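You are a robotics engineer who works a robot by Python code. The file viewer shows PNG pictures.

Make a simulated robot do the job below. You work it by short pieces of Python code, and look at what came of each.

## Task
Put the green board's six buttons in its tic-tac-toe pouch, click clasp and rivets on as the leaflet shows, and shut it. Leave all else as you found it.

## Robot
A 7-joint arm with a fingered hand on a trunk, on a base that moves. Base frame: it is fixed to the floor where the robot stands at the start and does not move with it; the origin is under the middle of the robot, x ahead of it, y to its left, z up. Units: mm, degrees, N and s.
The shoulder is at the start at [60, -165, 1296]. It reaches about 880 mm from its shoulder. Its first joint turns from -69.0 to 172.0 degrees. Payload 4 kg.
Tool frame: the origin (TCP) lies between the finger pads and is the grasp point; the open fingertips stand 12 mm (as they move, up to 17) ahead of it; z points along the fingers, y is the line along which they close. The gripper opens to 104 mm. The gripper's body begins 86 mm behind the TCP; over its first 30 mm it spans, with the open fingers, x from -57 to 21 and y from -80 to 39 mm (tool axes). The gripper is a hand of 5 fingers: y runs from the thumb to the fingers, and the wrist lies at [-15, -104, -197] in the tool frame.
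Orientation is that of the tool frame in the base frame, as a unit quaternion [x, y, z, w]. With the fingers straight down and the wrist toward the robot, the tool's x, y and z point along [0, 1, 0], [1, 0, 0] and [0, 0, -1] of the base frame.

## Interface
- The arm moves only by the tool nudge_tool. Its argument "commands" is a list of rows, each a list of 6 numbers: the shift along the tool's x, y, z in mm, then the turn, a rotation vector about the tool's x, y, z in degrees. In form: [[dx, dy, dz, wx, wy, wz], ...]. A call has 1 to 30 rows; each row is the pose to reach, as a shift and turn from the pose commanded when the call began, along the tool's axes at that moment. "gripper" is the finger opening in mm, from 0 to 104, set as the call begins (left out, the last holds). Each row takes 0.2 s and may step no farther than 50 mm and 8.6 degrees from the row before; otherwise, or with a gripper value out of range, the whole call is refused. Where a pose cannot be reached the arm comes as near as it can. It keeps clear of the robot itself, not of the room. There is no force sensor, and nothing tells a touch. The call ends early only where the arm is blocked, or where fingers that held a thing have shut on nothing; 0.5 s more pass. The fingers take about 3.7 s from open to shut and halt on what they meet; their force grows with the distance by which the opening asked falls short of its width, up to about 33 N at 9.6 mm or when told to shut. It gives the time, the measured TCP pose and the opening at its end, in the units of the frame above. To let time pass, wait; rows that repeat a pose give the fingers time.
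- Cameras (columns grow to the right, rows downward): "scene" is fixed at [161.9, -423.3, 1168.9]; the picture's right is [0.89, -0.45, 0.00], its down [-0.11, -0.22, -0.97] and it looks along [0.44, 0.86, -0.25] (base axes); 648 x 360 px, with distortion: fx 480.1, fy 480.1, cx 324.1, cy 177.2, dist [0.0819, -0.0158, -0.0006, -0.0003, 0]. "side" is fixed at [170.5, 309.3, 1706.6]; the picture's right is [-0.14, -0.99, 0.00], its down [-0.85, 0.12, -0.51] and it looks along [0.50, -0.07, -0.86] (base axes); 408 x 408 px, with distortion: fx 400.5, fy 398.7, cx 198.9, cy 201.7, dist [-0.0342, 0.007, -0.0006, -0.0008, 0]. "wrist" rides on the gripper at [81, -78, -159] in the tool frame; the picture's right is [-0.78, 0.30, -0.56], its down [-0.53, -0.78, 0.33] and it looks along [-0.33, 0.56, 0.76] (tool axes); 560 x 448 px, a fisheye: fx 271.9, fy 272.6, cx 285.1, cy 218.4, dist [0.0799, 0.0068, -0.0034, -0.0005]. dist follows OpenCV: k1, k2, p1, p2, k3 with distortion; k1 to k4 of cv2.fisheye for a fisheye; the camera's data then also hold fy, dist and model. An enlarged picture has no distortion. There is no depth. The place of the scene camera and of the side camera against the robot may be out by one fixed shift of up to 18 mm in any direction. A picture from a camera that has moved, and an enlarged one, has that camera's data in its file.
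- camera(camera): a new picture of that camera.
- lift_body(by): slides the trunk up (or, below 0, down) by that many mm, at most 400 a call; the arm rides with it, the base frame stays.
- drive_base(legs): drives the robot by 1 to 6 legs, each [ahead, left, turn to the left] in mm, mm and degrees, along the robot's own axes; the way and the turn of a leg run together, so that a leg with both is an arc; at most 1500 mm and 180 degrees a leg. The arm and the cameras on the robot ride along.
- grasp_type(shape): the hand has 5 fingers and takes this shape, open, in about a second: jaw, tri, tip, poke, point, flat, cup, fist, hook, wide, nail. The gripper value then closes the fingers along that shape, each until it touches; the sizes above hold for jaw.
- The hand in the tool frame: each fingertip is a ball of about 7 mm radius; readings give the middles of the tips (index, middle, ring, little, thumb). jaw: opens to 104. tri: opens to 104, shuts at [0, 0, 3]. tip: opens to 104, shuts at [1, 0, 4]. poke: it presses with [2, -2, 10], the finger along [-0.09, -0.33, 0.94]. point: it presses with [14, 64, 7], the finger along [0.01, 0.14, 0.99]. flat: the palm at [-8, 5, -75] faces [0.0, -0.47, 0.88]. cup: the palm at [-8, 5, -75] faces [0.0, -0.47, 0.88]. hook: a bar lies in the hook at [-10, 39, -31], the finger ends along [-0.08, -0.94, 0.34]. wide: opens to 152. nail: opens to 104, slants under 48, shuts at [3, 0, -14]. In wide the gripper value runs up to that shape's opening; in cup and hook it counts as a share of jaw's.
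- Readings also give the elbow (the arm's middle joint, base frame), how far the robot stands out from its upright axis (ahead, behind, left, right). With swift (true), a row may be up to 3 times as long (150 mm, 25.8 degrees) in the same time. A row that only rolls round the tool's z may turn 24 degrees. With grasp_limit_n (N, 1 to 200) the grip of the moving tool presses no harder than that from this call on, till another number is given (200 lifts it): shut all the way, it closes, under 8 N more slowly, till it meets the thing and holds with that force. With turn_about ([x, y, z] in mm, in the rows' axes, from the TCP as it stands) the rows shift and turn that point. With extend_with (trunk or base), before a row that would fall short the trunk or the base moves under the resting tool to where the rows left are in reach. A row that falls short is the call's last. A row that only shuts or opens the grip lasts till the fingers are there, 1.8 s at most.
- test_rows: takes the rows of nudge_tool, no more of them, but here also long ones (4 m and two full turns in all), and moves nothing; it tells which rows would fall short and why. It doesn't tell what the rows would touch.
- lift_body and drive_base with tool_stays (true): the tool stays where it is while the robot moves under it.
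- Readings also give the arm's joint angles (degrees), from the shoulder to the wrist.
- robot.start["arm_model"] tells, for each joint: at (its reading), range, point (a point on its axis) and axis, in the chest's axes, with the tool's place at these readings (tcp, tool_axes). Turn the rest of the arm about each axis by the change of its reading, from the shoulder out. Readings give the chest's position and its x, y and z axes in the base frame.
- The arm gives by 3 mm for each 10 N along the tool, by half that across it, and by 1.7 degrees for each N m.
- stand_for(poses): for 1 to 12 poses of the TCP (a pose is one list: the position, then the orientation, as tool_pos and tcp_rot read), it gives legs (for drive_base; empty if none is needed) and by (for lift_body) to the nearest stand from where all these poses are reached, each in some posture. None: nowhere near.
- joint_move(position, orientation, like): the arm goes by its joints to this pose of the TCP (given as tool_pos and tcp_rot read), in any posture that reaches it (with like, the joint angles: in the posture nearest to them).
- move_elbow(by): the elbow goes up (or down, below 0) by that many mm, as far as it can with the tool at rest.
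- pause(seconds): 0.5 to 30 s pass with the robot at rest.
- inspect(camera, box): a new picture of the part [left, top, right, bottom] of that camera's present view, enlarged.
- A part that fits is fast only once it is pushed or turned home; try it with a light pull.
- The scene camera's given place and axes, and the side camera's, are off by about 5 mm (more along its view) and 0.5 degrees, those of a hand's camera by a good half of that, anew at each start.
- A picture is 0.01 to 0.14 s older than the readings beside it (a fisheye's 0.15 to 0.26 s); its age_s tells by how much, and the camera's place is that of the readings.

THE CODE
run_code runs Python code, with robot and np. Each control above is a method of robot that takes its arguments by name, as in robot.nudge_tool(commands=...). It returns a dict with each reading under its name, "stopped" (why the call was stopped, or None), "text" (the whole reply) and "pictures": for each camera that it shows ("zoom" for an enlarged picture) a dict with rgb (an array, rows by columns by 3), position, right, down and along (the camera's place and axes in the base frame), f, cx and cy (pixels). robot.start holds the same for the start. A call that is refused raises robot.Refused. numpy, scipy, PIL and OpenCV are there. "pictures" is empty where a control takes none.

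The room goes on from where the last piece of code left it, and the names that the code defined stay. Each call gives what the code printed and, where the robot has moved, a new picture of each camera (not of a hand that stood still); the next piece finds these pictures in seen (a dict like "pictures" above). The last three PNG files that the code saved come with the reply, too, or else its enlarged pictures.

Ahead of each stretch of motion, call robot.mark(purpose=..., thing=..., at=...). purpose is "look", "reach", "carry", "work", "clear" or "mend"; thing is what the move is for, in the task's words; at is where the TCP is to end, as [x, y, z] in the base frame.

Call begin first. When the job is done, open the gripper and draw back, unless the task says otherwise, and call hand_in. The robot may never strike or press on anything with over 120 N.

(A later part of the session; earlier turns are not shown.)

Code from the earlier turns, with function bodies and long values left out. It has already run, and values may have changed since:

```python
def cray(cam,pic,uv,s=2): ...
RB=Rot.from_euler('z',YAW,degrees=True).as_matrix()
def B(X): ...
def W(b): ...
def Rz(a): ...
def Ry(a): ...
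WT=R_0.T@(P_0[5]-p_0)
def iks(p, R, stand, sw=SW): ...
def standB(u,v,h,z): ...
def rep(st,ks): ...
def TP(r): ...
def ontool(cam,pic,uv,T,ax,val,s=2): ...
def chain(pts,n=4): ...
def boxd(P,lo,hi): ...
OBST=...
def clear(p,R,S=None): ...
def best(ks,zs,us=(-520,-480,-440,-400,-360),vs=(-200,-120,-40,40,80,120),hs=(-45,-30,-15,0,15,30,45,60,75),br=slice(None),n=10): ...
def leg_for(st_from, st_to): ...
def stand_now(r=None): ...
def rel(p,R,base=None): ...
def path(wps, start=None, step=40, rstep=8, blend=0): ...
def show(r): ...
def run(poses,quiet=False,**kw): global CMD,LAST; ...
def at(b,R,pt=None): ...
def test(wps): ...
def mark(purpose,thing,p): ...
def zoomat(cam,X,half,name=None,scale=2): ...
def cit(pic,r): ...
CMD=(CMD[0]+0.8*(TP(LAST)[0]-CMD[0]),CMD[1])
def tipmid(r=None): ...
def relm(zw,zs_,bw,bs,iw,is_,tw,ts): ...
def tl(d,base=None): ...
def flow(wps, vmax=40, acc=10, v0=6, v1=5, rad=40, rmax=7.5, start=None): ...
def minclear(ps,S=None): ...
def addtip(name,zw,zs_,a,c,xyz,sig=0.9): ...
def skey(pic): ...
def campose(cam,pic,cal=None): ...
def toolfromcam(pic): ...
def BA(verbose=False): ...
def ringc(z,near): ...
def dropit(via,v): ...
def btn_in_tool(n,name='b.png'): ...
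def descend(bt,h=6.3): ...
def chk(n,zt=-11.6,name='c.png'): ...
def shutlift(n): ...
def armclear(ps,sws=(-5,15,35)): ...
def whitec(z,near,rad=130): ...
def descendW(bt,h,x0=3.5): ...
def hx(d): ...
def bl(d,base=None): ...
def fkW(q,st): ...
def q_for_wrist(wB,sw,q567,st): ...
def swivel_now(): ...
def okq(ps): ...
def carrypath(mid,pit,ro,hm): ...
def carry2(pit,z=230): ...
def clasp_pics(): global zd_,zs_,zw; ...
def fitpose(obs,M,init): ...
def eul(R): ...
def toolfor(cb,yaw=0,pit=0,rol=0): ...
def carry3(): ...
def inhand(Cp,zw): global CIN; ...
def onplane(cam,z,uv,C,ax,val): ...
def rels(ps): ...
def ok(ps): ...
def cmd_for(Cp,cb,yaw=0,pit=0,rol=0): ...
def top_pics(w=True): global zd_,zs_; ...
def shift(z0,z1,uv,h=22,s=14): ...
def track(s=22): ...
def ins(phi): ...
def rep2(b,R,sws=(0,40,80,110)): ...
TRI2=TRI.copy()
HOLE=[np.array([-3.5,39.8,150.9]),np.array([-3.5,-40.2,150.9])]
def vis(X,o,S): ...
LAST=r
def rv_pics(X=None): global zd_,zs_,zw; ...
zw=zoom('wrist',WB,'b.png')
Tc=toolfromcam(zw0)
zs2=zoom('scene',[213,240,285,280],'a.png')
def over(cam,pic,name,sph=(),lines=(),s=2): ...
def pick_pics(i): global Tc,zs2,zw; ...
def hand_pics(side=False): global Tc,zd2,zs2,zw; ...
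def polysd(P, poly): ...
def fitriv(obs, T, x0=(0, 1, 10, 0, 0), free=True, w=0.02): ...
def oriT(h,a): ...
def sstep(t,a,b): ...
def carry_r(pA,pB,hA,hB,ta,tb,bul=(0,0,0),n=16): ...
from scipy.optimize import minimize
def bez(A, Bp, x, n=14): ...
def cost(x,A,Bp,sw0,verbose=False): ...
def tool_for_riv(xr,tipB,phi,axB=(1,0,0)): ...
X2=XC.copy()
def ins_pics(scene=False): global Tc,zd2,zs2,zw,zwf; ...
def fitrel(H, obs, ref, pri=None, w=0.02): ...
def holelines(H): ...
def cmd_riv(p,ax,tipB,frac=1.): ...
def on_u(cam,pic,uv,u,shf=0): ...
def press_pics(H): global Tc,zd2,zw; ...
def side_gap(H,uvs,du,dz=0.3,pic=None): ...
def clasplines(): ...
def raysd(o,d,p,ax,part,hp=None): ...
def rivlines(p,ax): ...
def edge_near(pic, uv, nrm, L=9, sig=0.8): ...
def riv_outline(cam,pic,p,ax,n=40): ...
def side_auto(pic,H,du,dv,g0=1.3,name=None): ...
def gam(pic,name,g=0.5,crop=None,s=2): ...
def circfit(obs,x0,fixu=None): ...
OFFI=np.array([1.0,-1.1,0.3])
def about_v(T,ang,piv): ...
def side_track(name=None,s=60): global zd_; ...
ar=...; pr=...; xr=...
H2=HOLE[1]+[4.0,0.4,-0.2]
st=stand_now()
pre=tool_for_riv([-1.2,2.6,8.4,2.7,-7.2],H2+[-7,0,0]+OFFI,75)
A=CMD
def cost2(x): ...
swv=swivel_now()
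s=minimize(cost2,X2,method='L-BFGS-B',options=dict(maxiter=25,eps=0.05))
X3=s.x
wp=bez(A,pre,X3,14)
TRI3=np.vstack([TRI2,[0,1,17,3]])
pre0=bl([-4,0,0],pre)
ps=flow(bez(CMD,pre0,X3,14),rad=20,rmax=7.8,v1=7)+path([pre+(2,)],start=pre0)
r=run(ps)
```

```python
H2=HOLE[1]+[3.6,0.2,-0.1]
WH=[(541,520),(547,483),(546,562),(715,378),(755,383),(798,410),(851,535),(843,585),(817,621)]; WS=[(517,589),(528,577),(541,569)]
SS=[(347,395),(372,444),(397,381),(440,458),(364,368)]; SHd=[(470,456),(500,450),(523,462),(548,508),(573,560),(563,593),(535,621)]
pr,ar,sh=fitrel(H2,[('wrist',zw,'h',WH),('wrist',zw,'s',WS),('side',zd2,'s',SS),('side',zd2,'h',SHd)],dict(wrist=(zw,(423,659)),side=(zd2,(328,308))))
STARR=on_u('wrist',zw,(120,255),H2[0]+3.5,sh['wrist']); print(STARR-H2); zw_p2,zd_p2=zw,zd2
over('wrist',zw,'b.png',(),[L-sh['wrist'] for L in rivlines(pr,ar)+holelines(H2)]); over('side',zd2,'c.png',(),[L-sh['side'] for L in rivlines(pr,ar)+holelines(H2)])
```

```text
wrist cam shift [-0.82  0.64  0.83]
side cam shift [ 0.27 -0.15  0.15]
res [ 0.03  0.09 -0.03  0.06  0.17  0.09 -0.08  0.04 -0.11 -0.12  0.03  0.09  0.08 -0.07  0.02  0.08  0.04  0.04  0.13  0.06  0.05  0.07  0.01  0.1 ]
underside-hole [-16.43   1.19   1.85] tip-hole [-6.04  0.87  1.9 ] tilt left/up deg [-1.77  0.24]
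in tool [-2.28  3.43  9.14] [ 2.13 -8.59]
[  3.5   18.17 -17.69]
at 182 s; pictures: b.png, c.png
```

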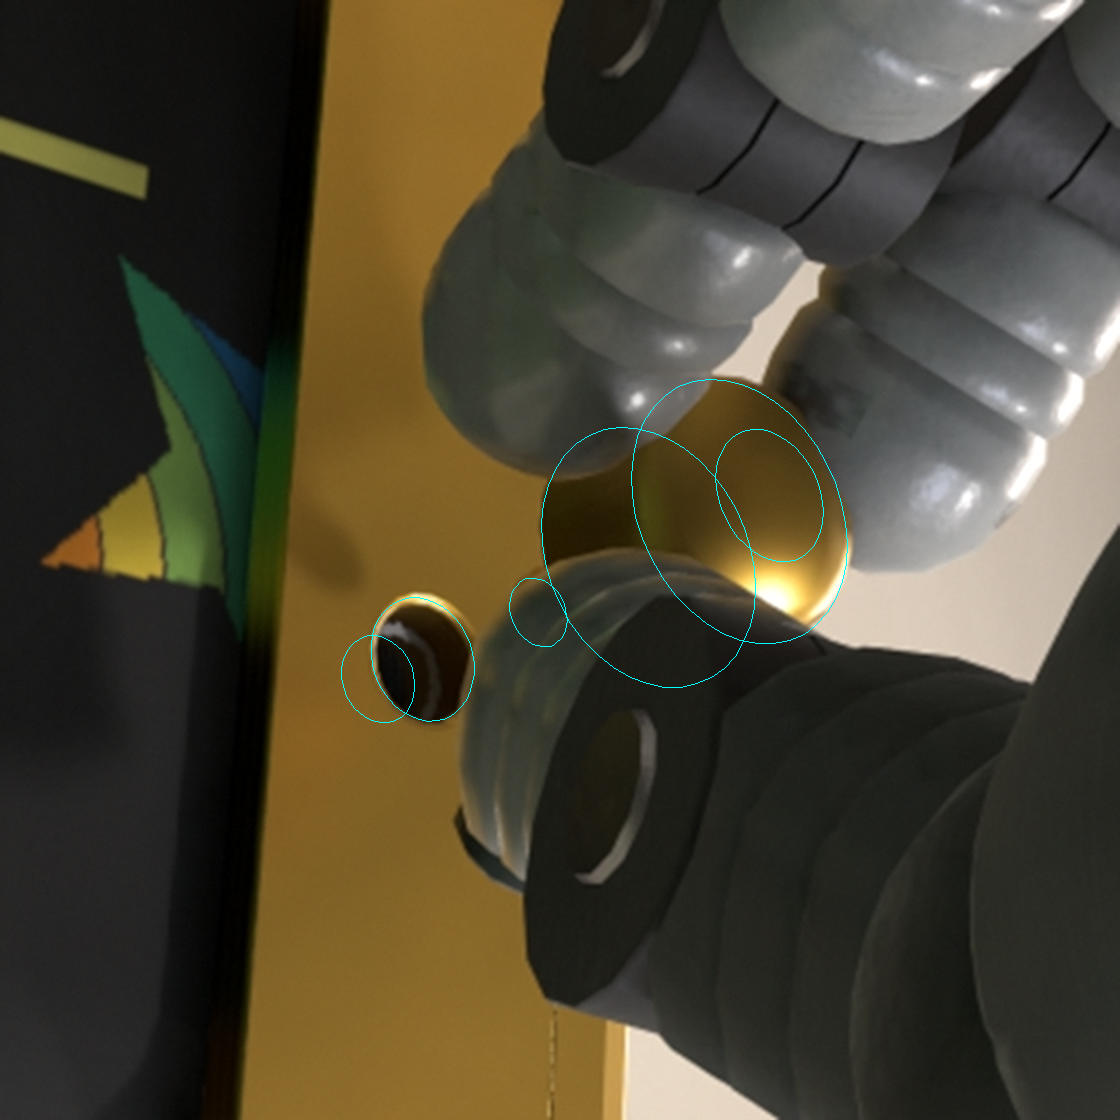

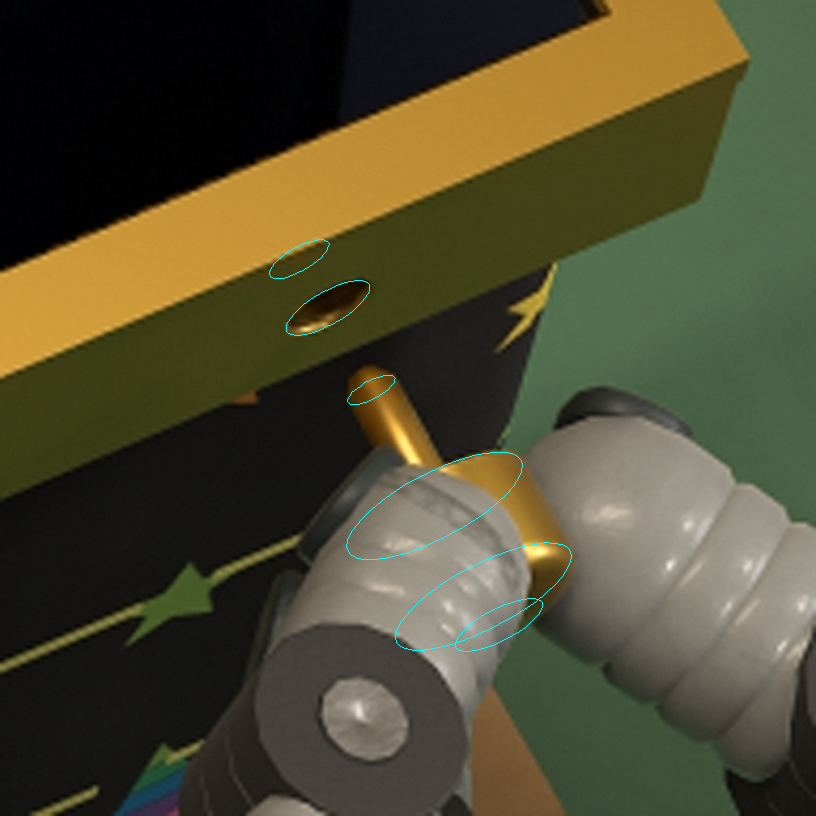

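```python
tg=cmd_riv(pr,ar,H2+[-1.0,-0.2,-0.05],0.3)
r=run(path([tg+(2.0,)])); print(r['fingertips']); ins_pics()
def refit(H,zw_p,zd_p,holew,holed,WH,WS,SS,SHd,tuv=(520,520),ruvw=(140,290),ruvd=(735,62),huvw=(825,590)):
    # carry the hand-picked points over by template tracking
    a,q1=shift(zd_p,zd2,tuv,45,70); b,q2=shift(zw_p,zw,huvw,30,25); c,q3=shift(zw_p,zw,ruvw,36,100); print('side rivet',a,q1,'wrist rivet',b,q2,'star',c,q3)
    mv=lambda L,d:[tuple(np.array(x)+d) for x in L]
    return fitrel(H,[('wrist',zw,'h',mv(WH,b)),('wrist',zw,'s',mv(WS,b)),('side',zd2,'s',mv(SS,a)),('side',zd2,'h',mv(SHd,a))],dict(wrist=(zw,np.array([120,255])+c,STARR),side=(zd_p,holed)))
pr,ar,sh=refit(H2,zw_p2,zd_p2,(423,659),(328,308),WH,WS,SS,SHd)
```

```text
t 183.3 stopped None tcpB [-19.79 -42.29 147.22] err [-1.03  2.94  0.61] roterrB [ 0.27 -0.02 -0.25] grip 7.8
  q [-3.4, 62.3, -67.4, 87.4, 61.2, 74.9, -94.8] elbowB [-264. -305.  403.] chest z 1406.0
  idx [9.6 7.8 3.2] thumb [-0.4 -8.2  1.7] B: [-17.21 -31.91 140.23] [-17.06 -50.05 145.61]
[[9.6, 7.8, 3.2], [-10.2, 13.5, 2.7], [-25.0, -4.6, -65.7], [-37.7, -5.2, -70.8], [-0.4, -8.2, 1.7]]
tool cam [-21.11 -43.08 146.88] CMD [-18.76 -45.23 146.61]
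side rivet [  2.04 -23.54] 0.9924151 wrist rivet [-0.3  -0.22] 0.9945679 star [ 66.73 -33.52] 0.99619526
wrist cam shift [ 0.13 -0.65  0.41]
side cam shift [ 0.27 -0.15  0.15]
res [ 0.06  0.09  0.01 -0.05  0.07  0.02 -0.04  0.15  0.05 -0.04 -0.04  0.01  0.09 -0.02  0.01  0.01  0.02  0.03  0.06 -0.03 -0.08 -0.03  0.07  0.15]
underside-hole [-11.8    0.57   0.92] tip-hole [-1.4   0.42  1.11] tilt left/up deg [-0.84  1.08]
in tool [-2.69  4.05 10.04] [ 1.39 -8.07]
at 183 s; pictures: scene, wrist, side, b.png, c.png
```

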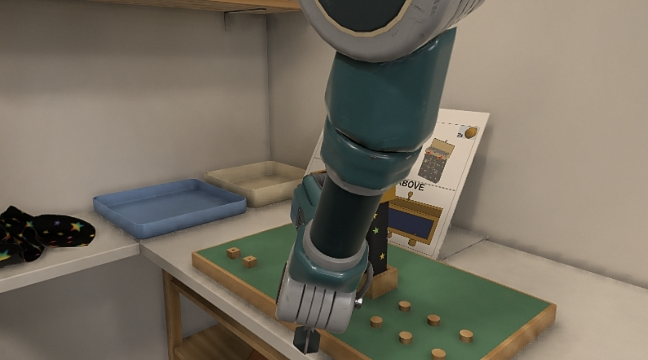

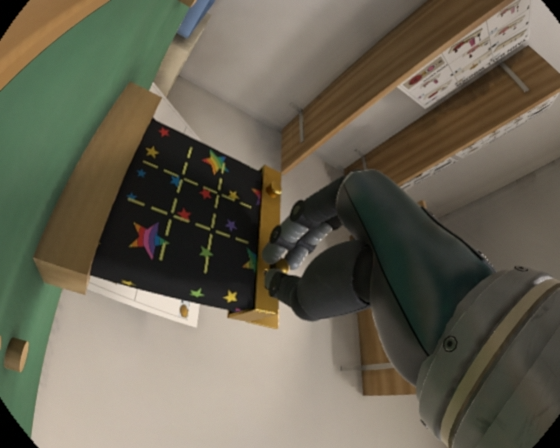

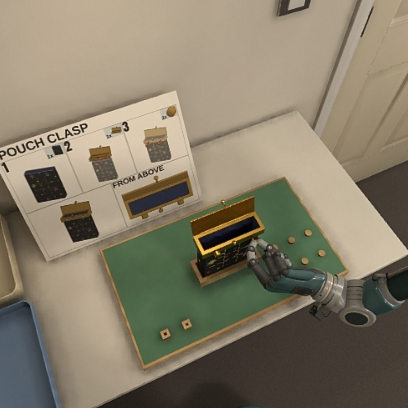

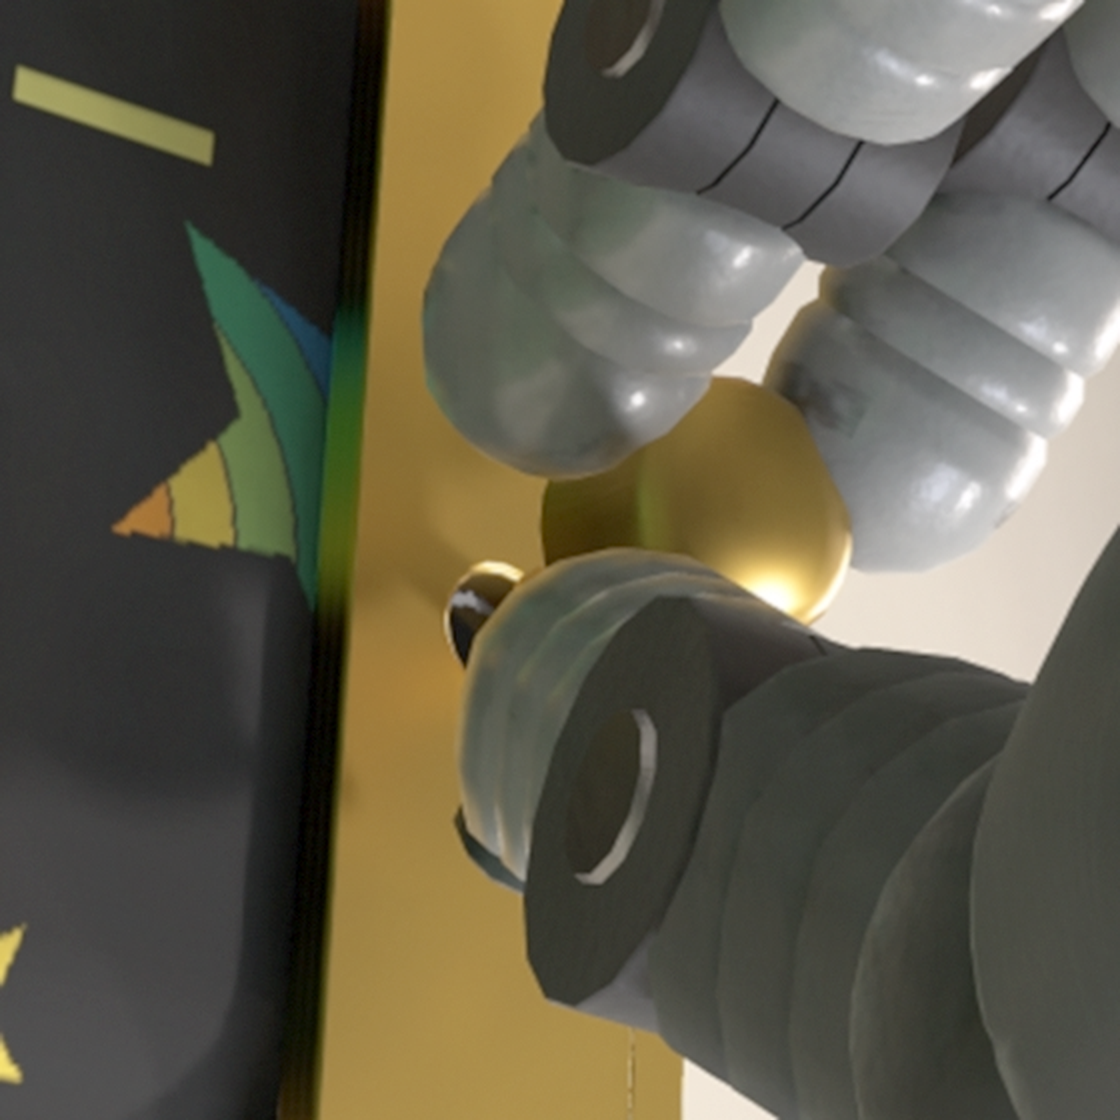

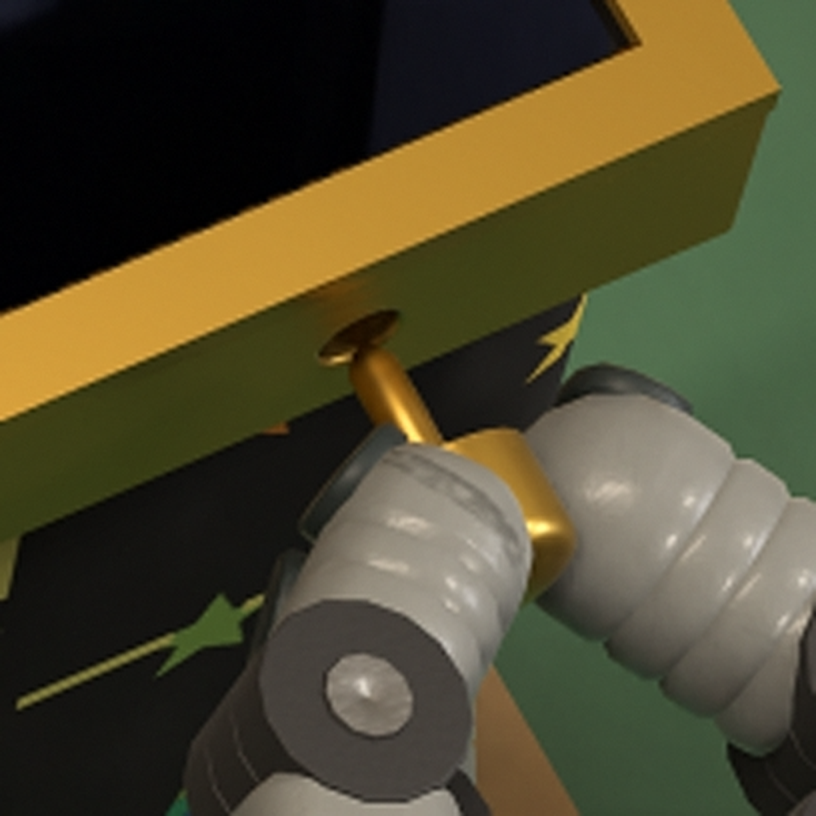

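```python
mv=lambda L,d:[tuple(np.array(x)+d) for x in L]; a=np.array([2.04,-23.54])
pr,ar,sh=fitrel(H2,[('wrist',zw,'h',WH),('wrist',zw,'s',WS),('side',zd2,'s',mv(SS,a)),('side',zd2,'h',mv(SHd,a))],dict(wrist=(zw,(496,630)),side=(zd2,(358.5,338.5))))
a1=cmd_riv(pr,ar,H2+[-0.2,-0.2,0.0],0); a2=bl([7.5,0,0],a1); print(B(a1[0])-B(CMD[0]))
mark('work','second rivet',bl([9,0,0],a1)[0])
r=run(path([a1+(1.0,),a2+(1.5,)])); print(r['fingertips']); ins_pics(); tr=side_track('a.png')
pr,ar,sh=refit(H2,zw_p2,zd_p2,(423,659),(328,308),WH,[],[],SHd[2:],tuv=(545,545),ruvw=(140,290))
```

```text
wrist cam shift [ 0.07 -0.5   0.22]
side cam shift [ 0.26 -0.15  0.15]
res [ 0.06  0.12  0.    0.06  0.18  0.11 -0.04  0.1  -0.04 -0.07  0.06  0.11  0.1  -0.08  0.06  0.08  0.1   0.04  0.11  0.05  0.02  0.05  0.04  0.13]
underside-hole [-11.79   0.6    0.74] tip-hole [-1.4   0.36  0.81] tilt left/up deg [-1.32  0.37]
in tool [-2.74  3.92 10.09] [ 1.96 -8.73]
[ 1.2  -0.56 -0.81]
t 185.0 stopped None tcpB [-11.93 -43.91 145.62] err [-1.86  1.88 -0.18] roterrB [ 0.2   0.05 -0.15] grip 8.4
  q [-2.7, 62.0, -67.1, 86.1, 61.0, 74.5, -93.5] elbowB [-263. -304.  404.] chest z 1406.4
  idx [9.6 7.8 3.2] thumb [-0.5 -6.7  2.4] B: [ -9.37 -33.53 138.62] [ -8.69 -50.18 144.55]
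[[9.6, 7.8, 3.2], [-10.2, 13.5, 2.7], [-25.0, -4.6, -65.7], [-37.7, -5.2, -70.8], [-0.5, -6.7, 2.4]]
tool cam [-12.81 -44.64 145.89] CMD [-10.07 -45.79 145.8 ]
FLi [ 2.8  -0.04] 0.99 | FRi [ 4.07 -0.05] 0.99 | ball [ 3.44 -0.25] 0.98 | holder [2.18 0.11] 0.77 | 
side rivet [27.53 -9.8 ] 0.9518026 wrist rivet [12.   -7.68] 0.93586344 star [-61.16  82.14] 0.45581183
wrist cam shift [-8.53  8.91  7.66]
side cam shift [ 0.27 -0.15  0.15]
res [ 0.04  0.49 -0.25  1.27  1.36  1.11  0.12 -0.27 -0.81  6.39  4.64  4.18  2.55  0.06]
underside-hole [-13.81   6.72   6.41] tip-hole [-3.42  6.45  6.34] tilt left/up deg [-1.45 -0.42]
in tool [-2.53  2.28  8.12] [ 2.6  -9.15]
at 185 s; pictures: scene, wrist, side, b.png, c.png, a.png
```

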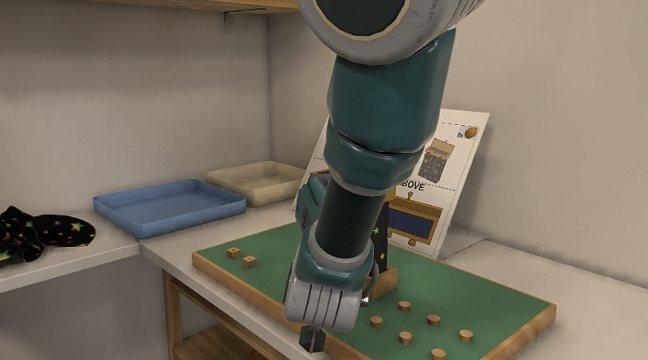

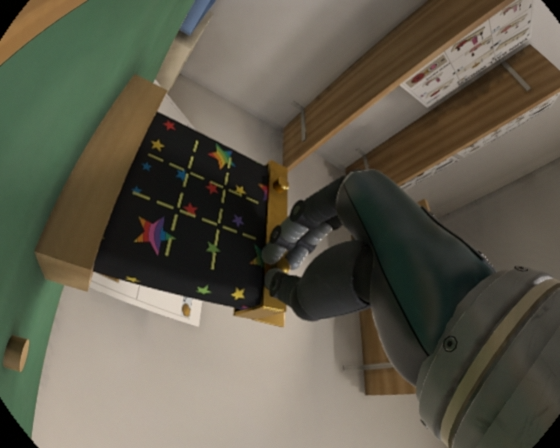

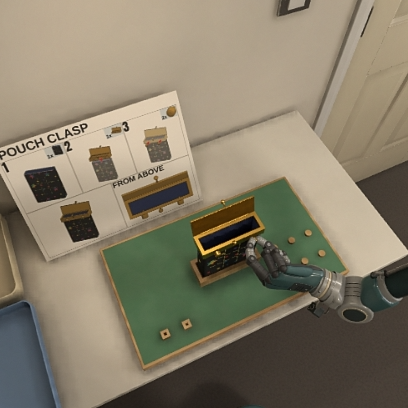

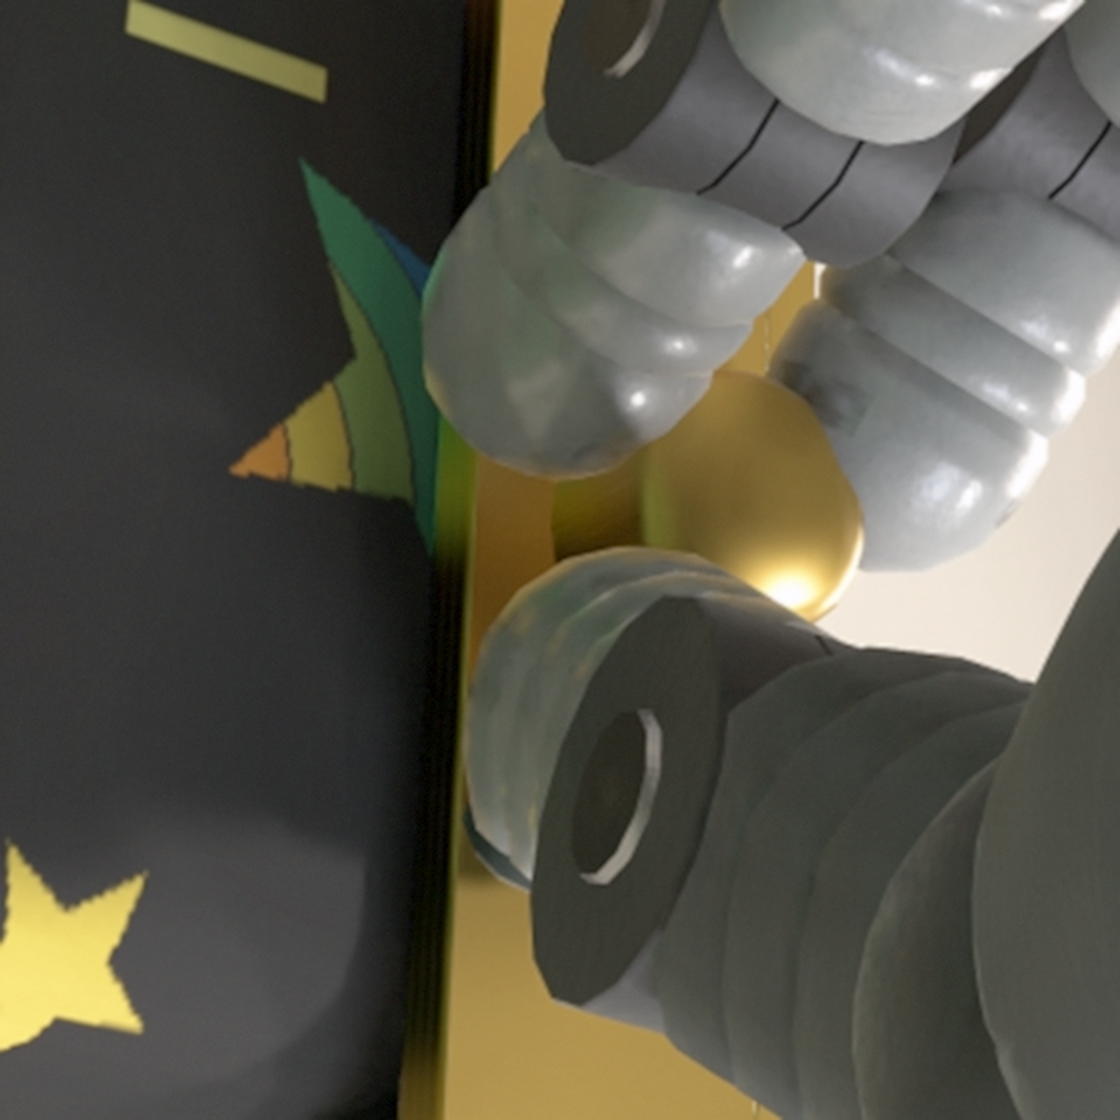

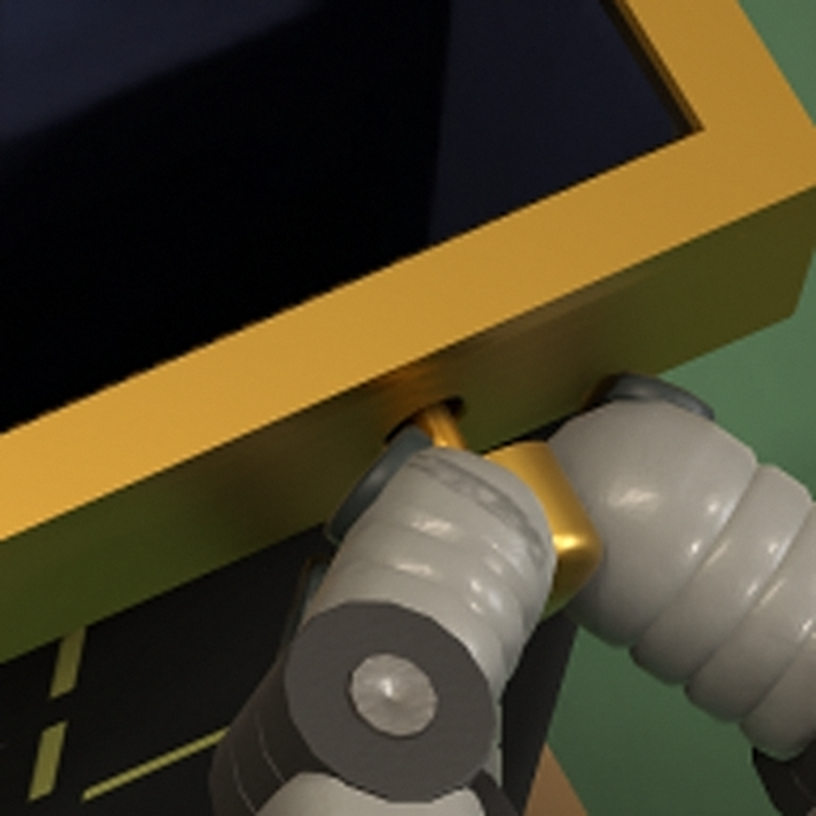

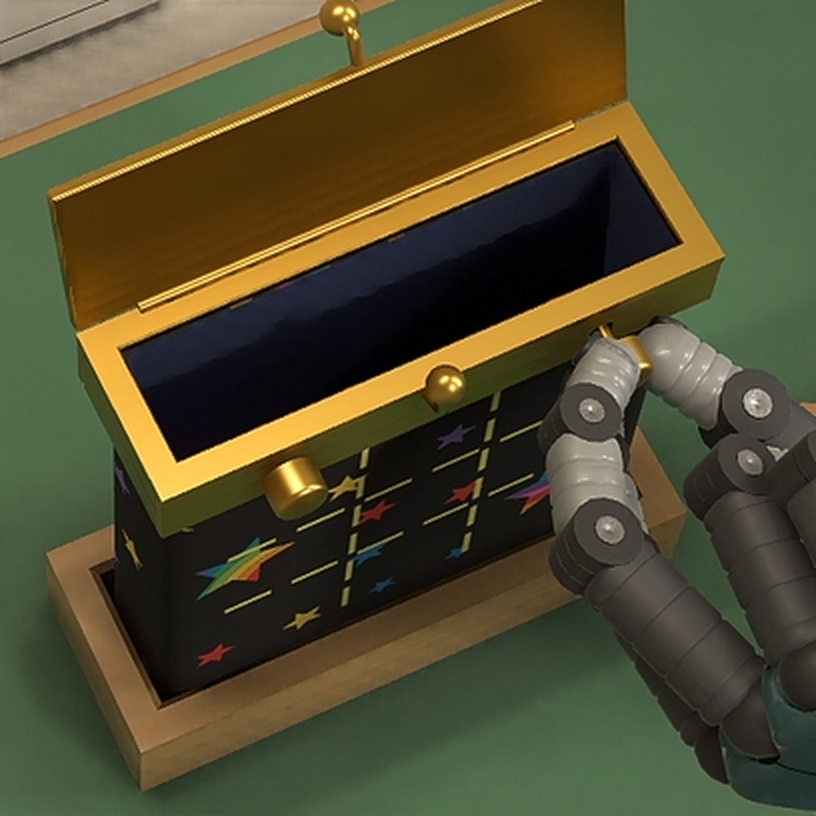

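```python
WH2=[(552,520),(556,485),(556,560),(725,371),(765,377),(808,403),(863,527),(855,578),(828,615)]
pr,ar,sh=fitrel(H2,[('wrist',zw,'h',WH2),('side',zd2,'s',[(444,408),(465,447)]),('side',zd2,'h',[(497,448),(527,440),(550,450),(575,497),(601,549),(591,582),(562,609)])],dict(wrist=(zw,(301,158),STARR),side=(zd2,(425,423))))
```

```text
wrist cam shift [ 0.08 -0.05 -0.09]
side cam shift [ 0.03  0.34 -0.1 ]
res [-0.03 -0.06  0.05 -0.22 -0.14 -0.17  0.    0.21  0.1   0.07 -0.13 -0.14 -0.1  -0.14 -0.41 -0.34  0.02 -0.04]
underside-hole [-5.32 -0.42 -1.39] tip-hole [ 5.07 -0.09 -1.36] tilt left/up deg [1.84 0.17]
in tool [-2.    4.02  8.21] [ 2.9  -5.81]
at 185 s; pictures: none, as the robot has not moved
```

```python
zw_q,zd_q=zw,zd2
r=run([bl([0.2,0.15,0.6]),bl([0.6,0.3,1.0]),bl([1.4,0.3,1.0]),bl([2.3,0.3,1.0]),bl([3.2,0.3,1.0])]); print(r['fingertips']); ins_pics(); tr=side_track()
print(shift(zw_q,zw,(320,190),36,60),shift(zw_q,zw,(835,585),30,25))
```

```text
t 186.0 stopped None tcpB [-11.64 -43.99 145.92] err [-4.77  1.49 -0.88] roterrB [ 0.21  0.21 -0.13] grip 8.5
  q [-2.6, 62.1, -67.0, 86.3, 61.1, 74.3, -93.4] elbowB [-262. -302.  402.] chest z 1406.4
  idx [9.6 7.8 3.2] thumb [-0.5 -6.7  2.4] B: [ -9.1  -33.61 138.91] [ -8.41 -50.26 144.84]
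[[9.6, 7.8, 3.2], [-10.2, 13.5, 2.7], [-25.0, -4.6, -65.7], [-37.7, -5.2, -70.8], [-0.5, -6.7, 2.4]]
tool cam [-13.27 -45.01 145.3 ] CMD [ -6.87 -45.49 146.8 ]
FLi [ 2.53 -0.01] 1.0 | FRi [ 4.26 -0.01] 0.99 | ball [ 3.4  -0.25] 0.98 | holder [2.16 0.56] 0.75 | 
(array([-0.86, -9.96]), np.float32(0.995623)) (array([-0.26, -4.  ]), np.float32(0.99439114))
at 186 s; pictures: scene, wrist, side, b.png, c.png
```

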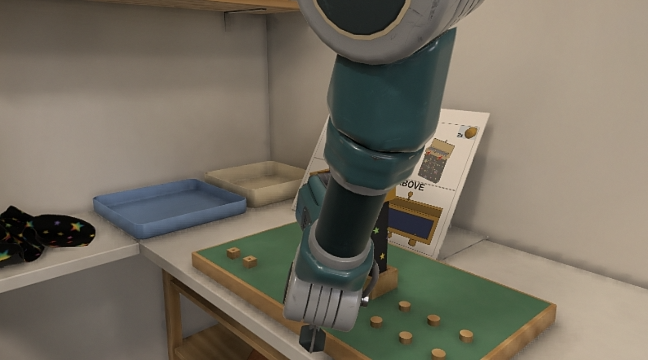

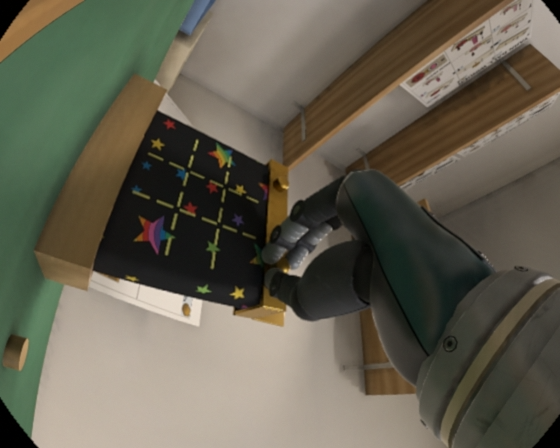

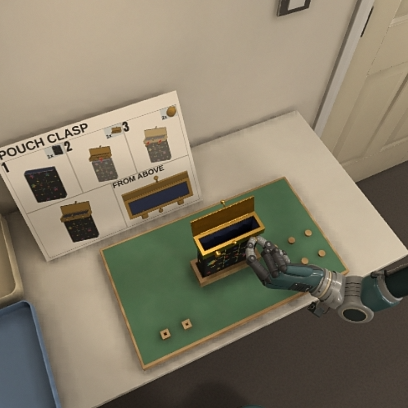

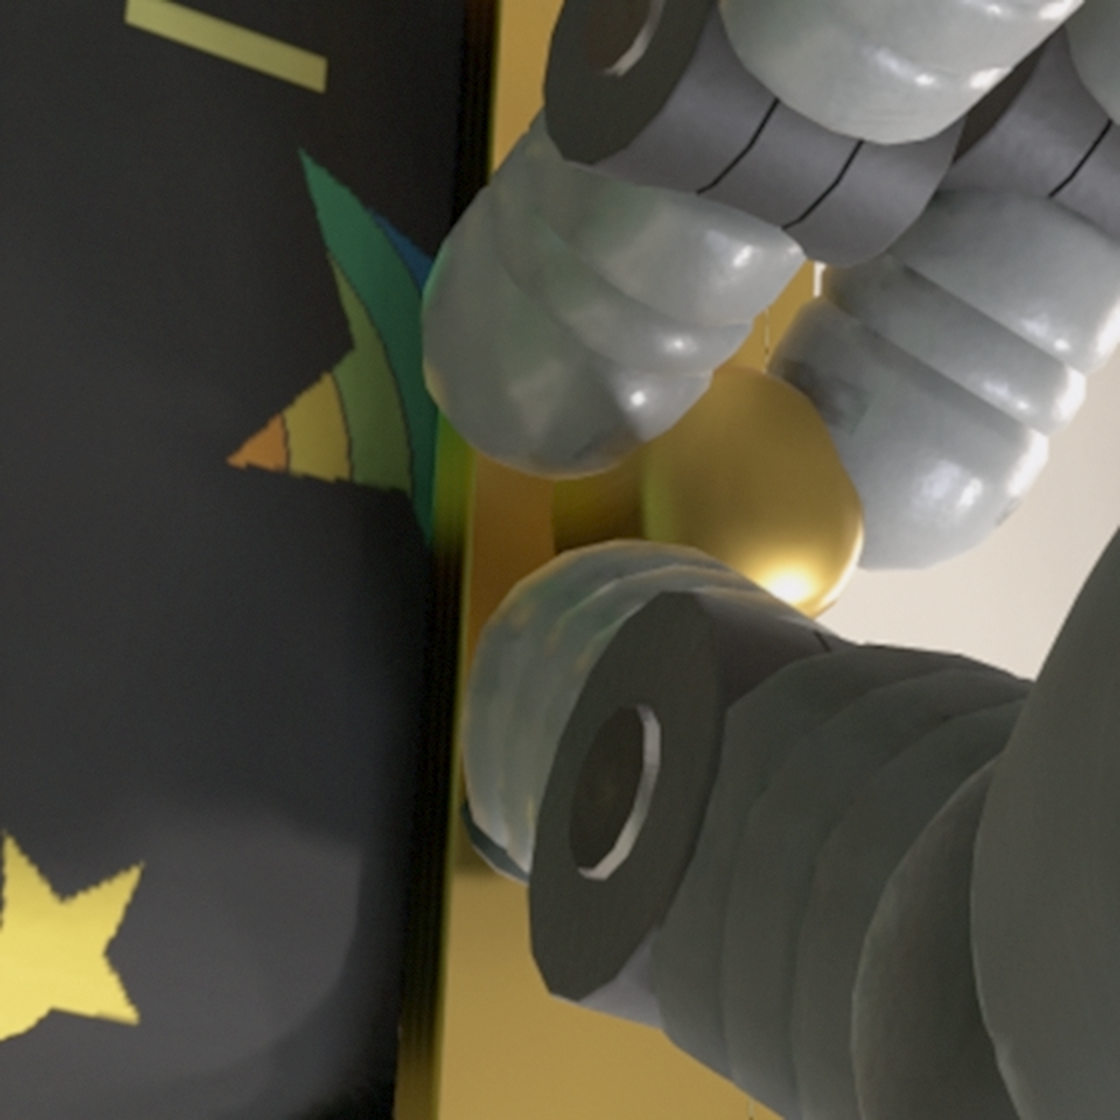

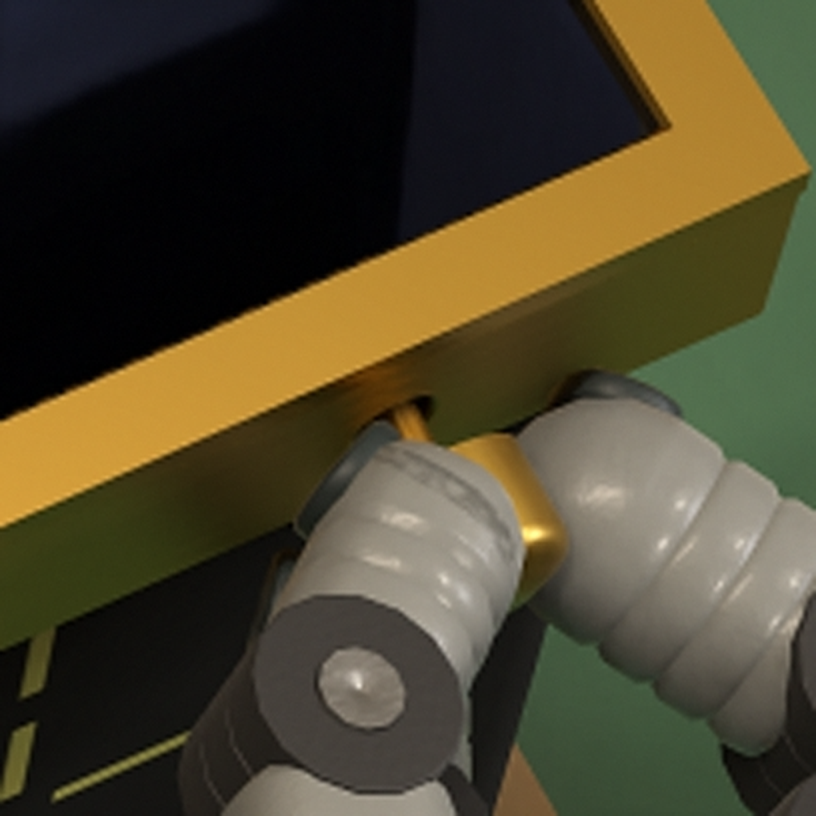

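```python
def wrist_edges(pic,pts,u,shf=0): return [on_u('wrist',pic,edge_near(pic,uv,[1,0.07],6)[0],u,shf).round(2) for uv in pts]
o,d=cray('wrist',zw_p2,(423,659)); e=W(H2)-o; s0=e-d*(e@d)
print('before: bottom, seam',wrist_edges(zw_p2,[(277,660),(298,400)],H2[0],s0),on_u('wrist',zw_p2,(552,1060),H2[0],s0),on_u('wrist',zw_p2,(604,1060),H2[0],s0))
pr,ar,sh=fitrel(H2,[('wrist',zw,'h',mv(WH2,[-0.3,-4])),('side',zd2,'s',[(412,405),(431,441)]),('side',zd2,'h',[(463,442),(493,434),(515,444),(540,491),(567,543),(557,576),(528,603)])],dict(wrist=(zw,(300,148),STARR),side=(zd2,(392,421))))
print('now',wrist_edges(zw,[(469,570),(459,760),(496,60)],H2[0],sh['wrist']),on_u('wrist',zw,(767,340),H2[0],sh['wrist']),on_u('wrist',zw,(814,280),H2[0],sh['wrist']))
def clasplines2(H): return [np.array([W([H[0],v,z]) for v in (69.8,-70.2)]) for z in (H[2]-8.85,H[2]+11.7)]
over('wrist',zw,'b.png',(),[L-sh['wrist'] for L in rivlines(pr,ar)+holelines(H2)[:1]+clasplines2(H2)]); over('side',zd2,'c.png',(),[L-sh['side'] for L in rivlines(pr,ar)+holelines(H2)[:1]+clasplines2(H2)])
```

```text
before: bottom, seam [array([  0.1 , -42.08, 142.21]), array([  0.1 , -28.37, 142.2 ])] [  0.1  -58.37 159.88] [  0.1  -57.82 163.04]
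wrist cam shift [ 0.05 -0.44  0.35]
side cam shift [-0.15  0.25 -0.14]
res [-0.01 -0.03  0.08 -0.16 -0.1  -0.16  0.03  0.25  0.13  0.13 -0.16 -0.17 -0.2  -0.33 -0.7  -0.55  0.05 -0.06]
underside-hole [-5.15 -0.51 -1.04] tip-hole [ 5.23  0.16 -0.96] tilt left/up deg [3.68 0.44]
in tool [-2.28  4.72  8.97] [ 3.08 -3.86]
now [array([  0.1 , -42.88, 141.92]), array([  0.1 , -52.23, 141.91]), array([  0.1 , -15.13, 142.36])] [  0.1 -25.6 160.2] [  0.1  -21.21 163.33]
at 186 s; pictures: b.png, c.png
```

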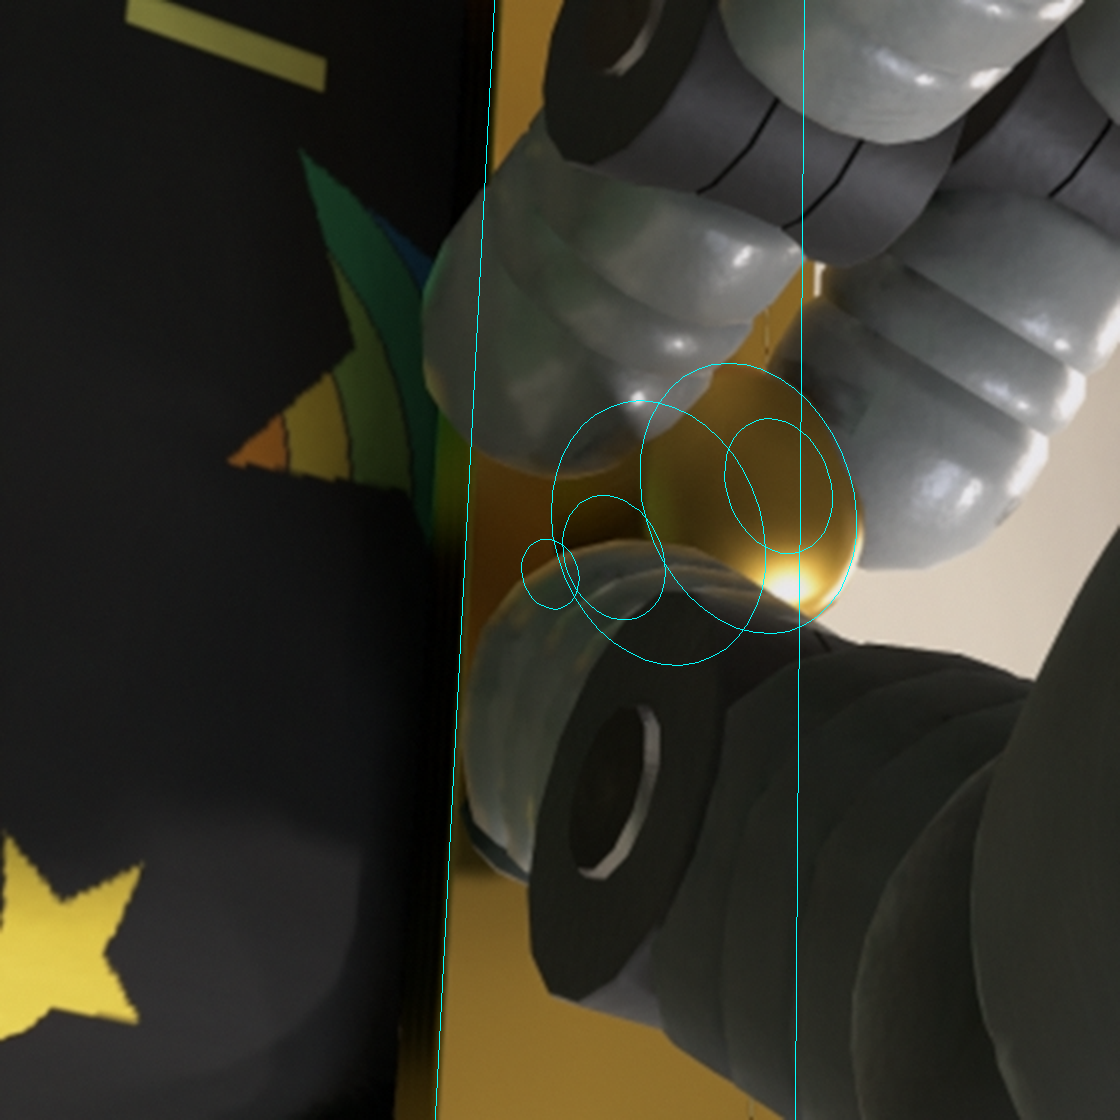

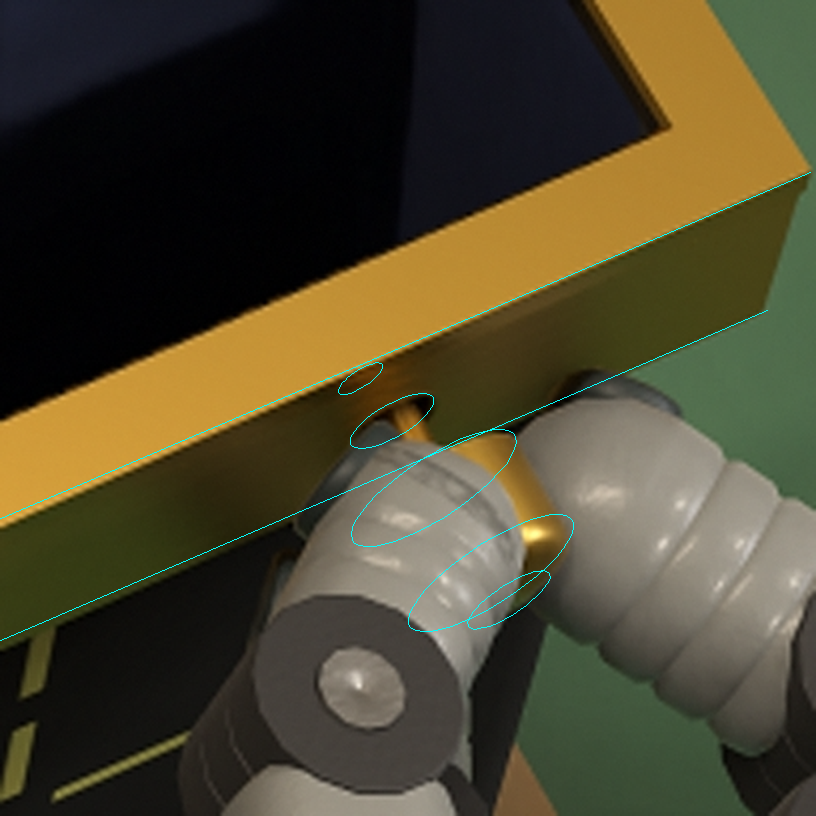

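```python
def about_z(T,ang,piv):
    D=Rz(ang); c=W(piv); return (c+D@(T[0]-c),D@T[1])
piv=H2+[-4,-1,0]; base=CMD
r=run([bl([0.25*k,0,0.05*k],about_z(base,-1.5*k,piv)) for k in (1,2,3,4)]); print(r['fingertips']); ins_pics(); tr=side_track()
```

```text
t 187.2 stopped None tcpB [-11.49 -42.78 147.22] err [-5.17  2.37  0.22] roterrB [-0.28  0.12  0.27] grip 8.5
  q [-4.5, 60.8, -65.0, 88.9, 66.1, 73.6, -99.4] elbowB [-270. -298.  395.] chest z 1406.4
  idx [8.4 8.1 3.9] thumb [-0.1 -8.5  1.6] B: [ -7.34 -32.76 141.41] [ -9.59 -51.   145.31]
[[8.4, 8.1, 3.9], [-8.1, 13.2, 1.4], [-25.0, -4.6, -65.7], [-37.7, -5.2, -70.8], [-0.1, -8.5, 1.6]]
tool cam [-13.28 -42.32 147.4 ] CMD [ -6.32 -45.15 147.  ]
FLi [ 2.59 -0.19] 0.99 | FRi [ 4.29 -0.22] 0.99 | ball [ 3.46 -0.47] 0.98 | holder [-2.51  4.95] 0.86 |
at 187 s; pictures: scene, wrist, side, b.png, c.png
```

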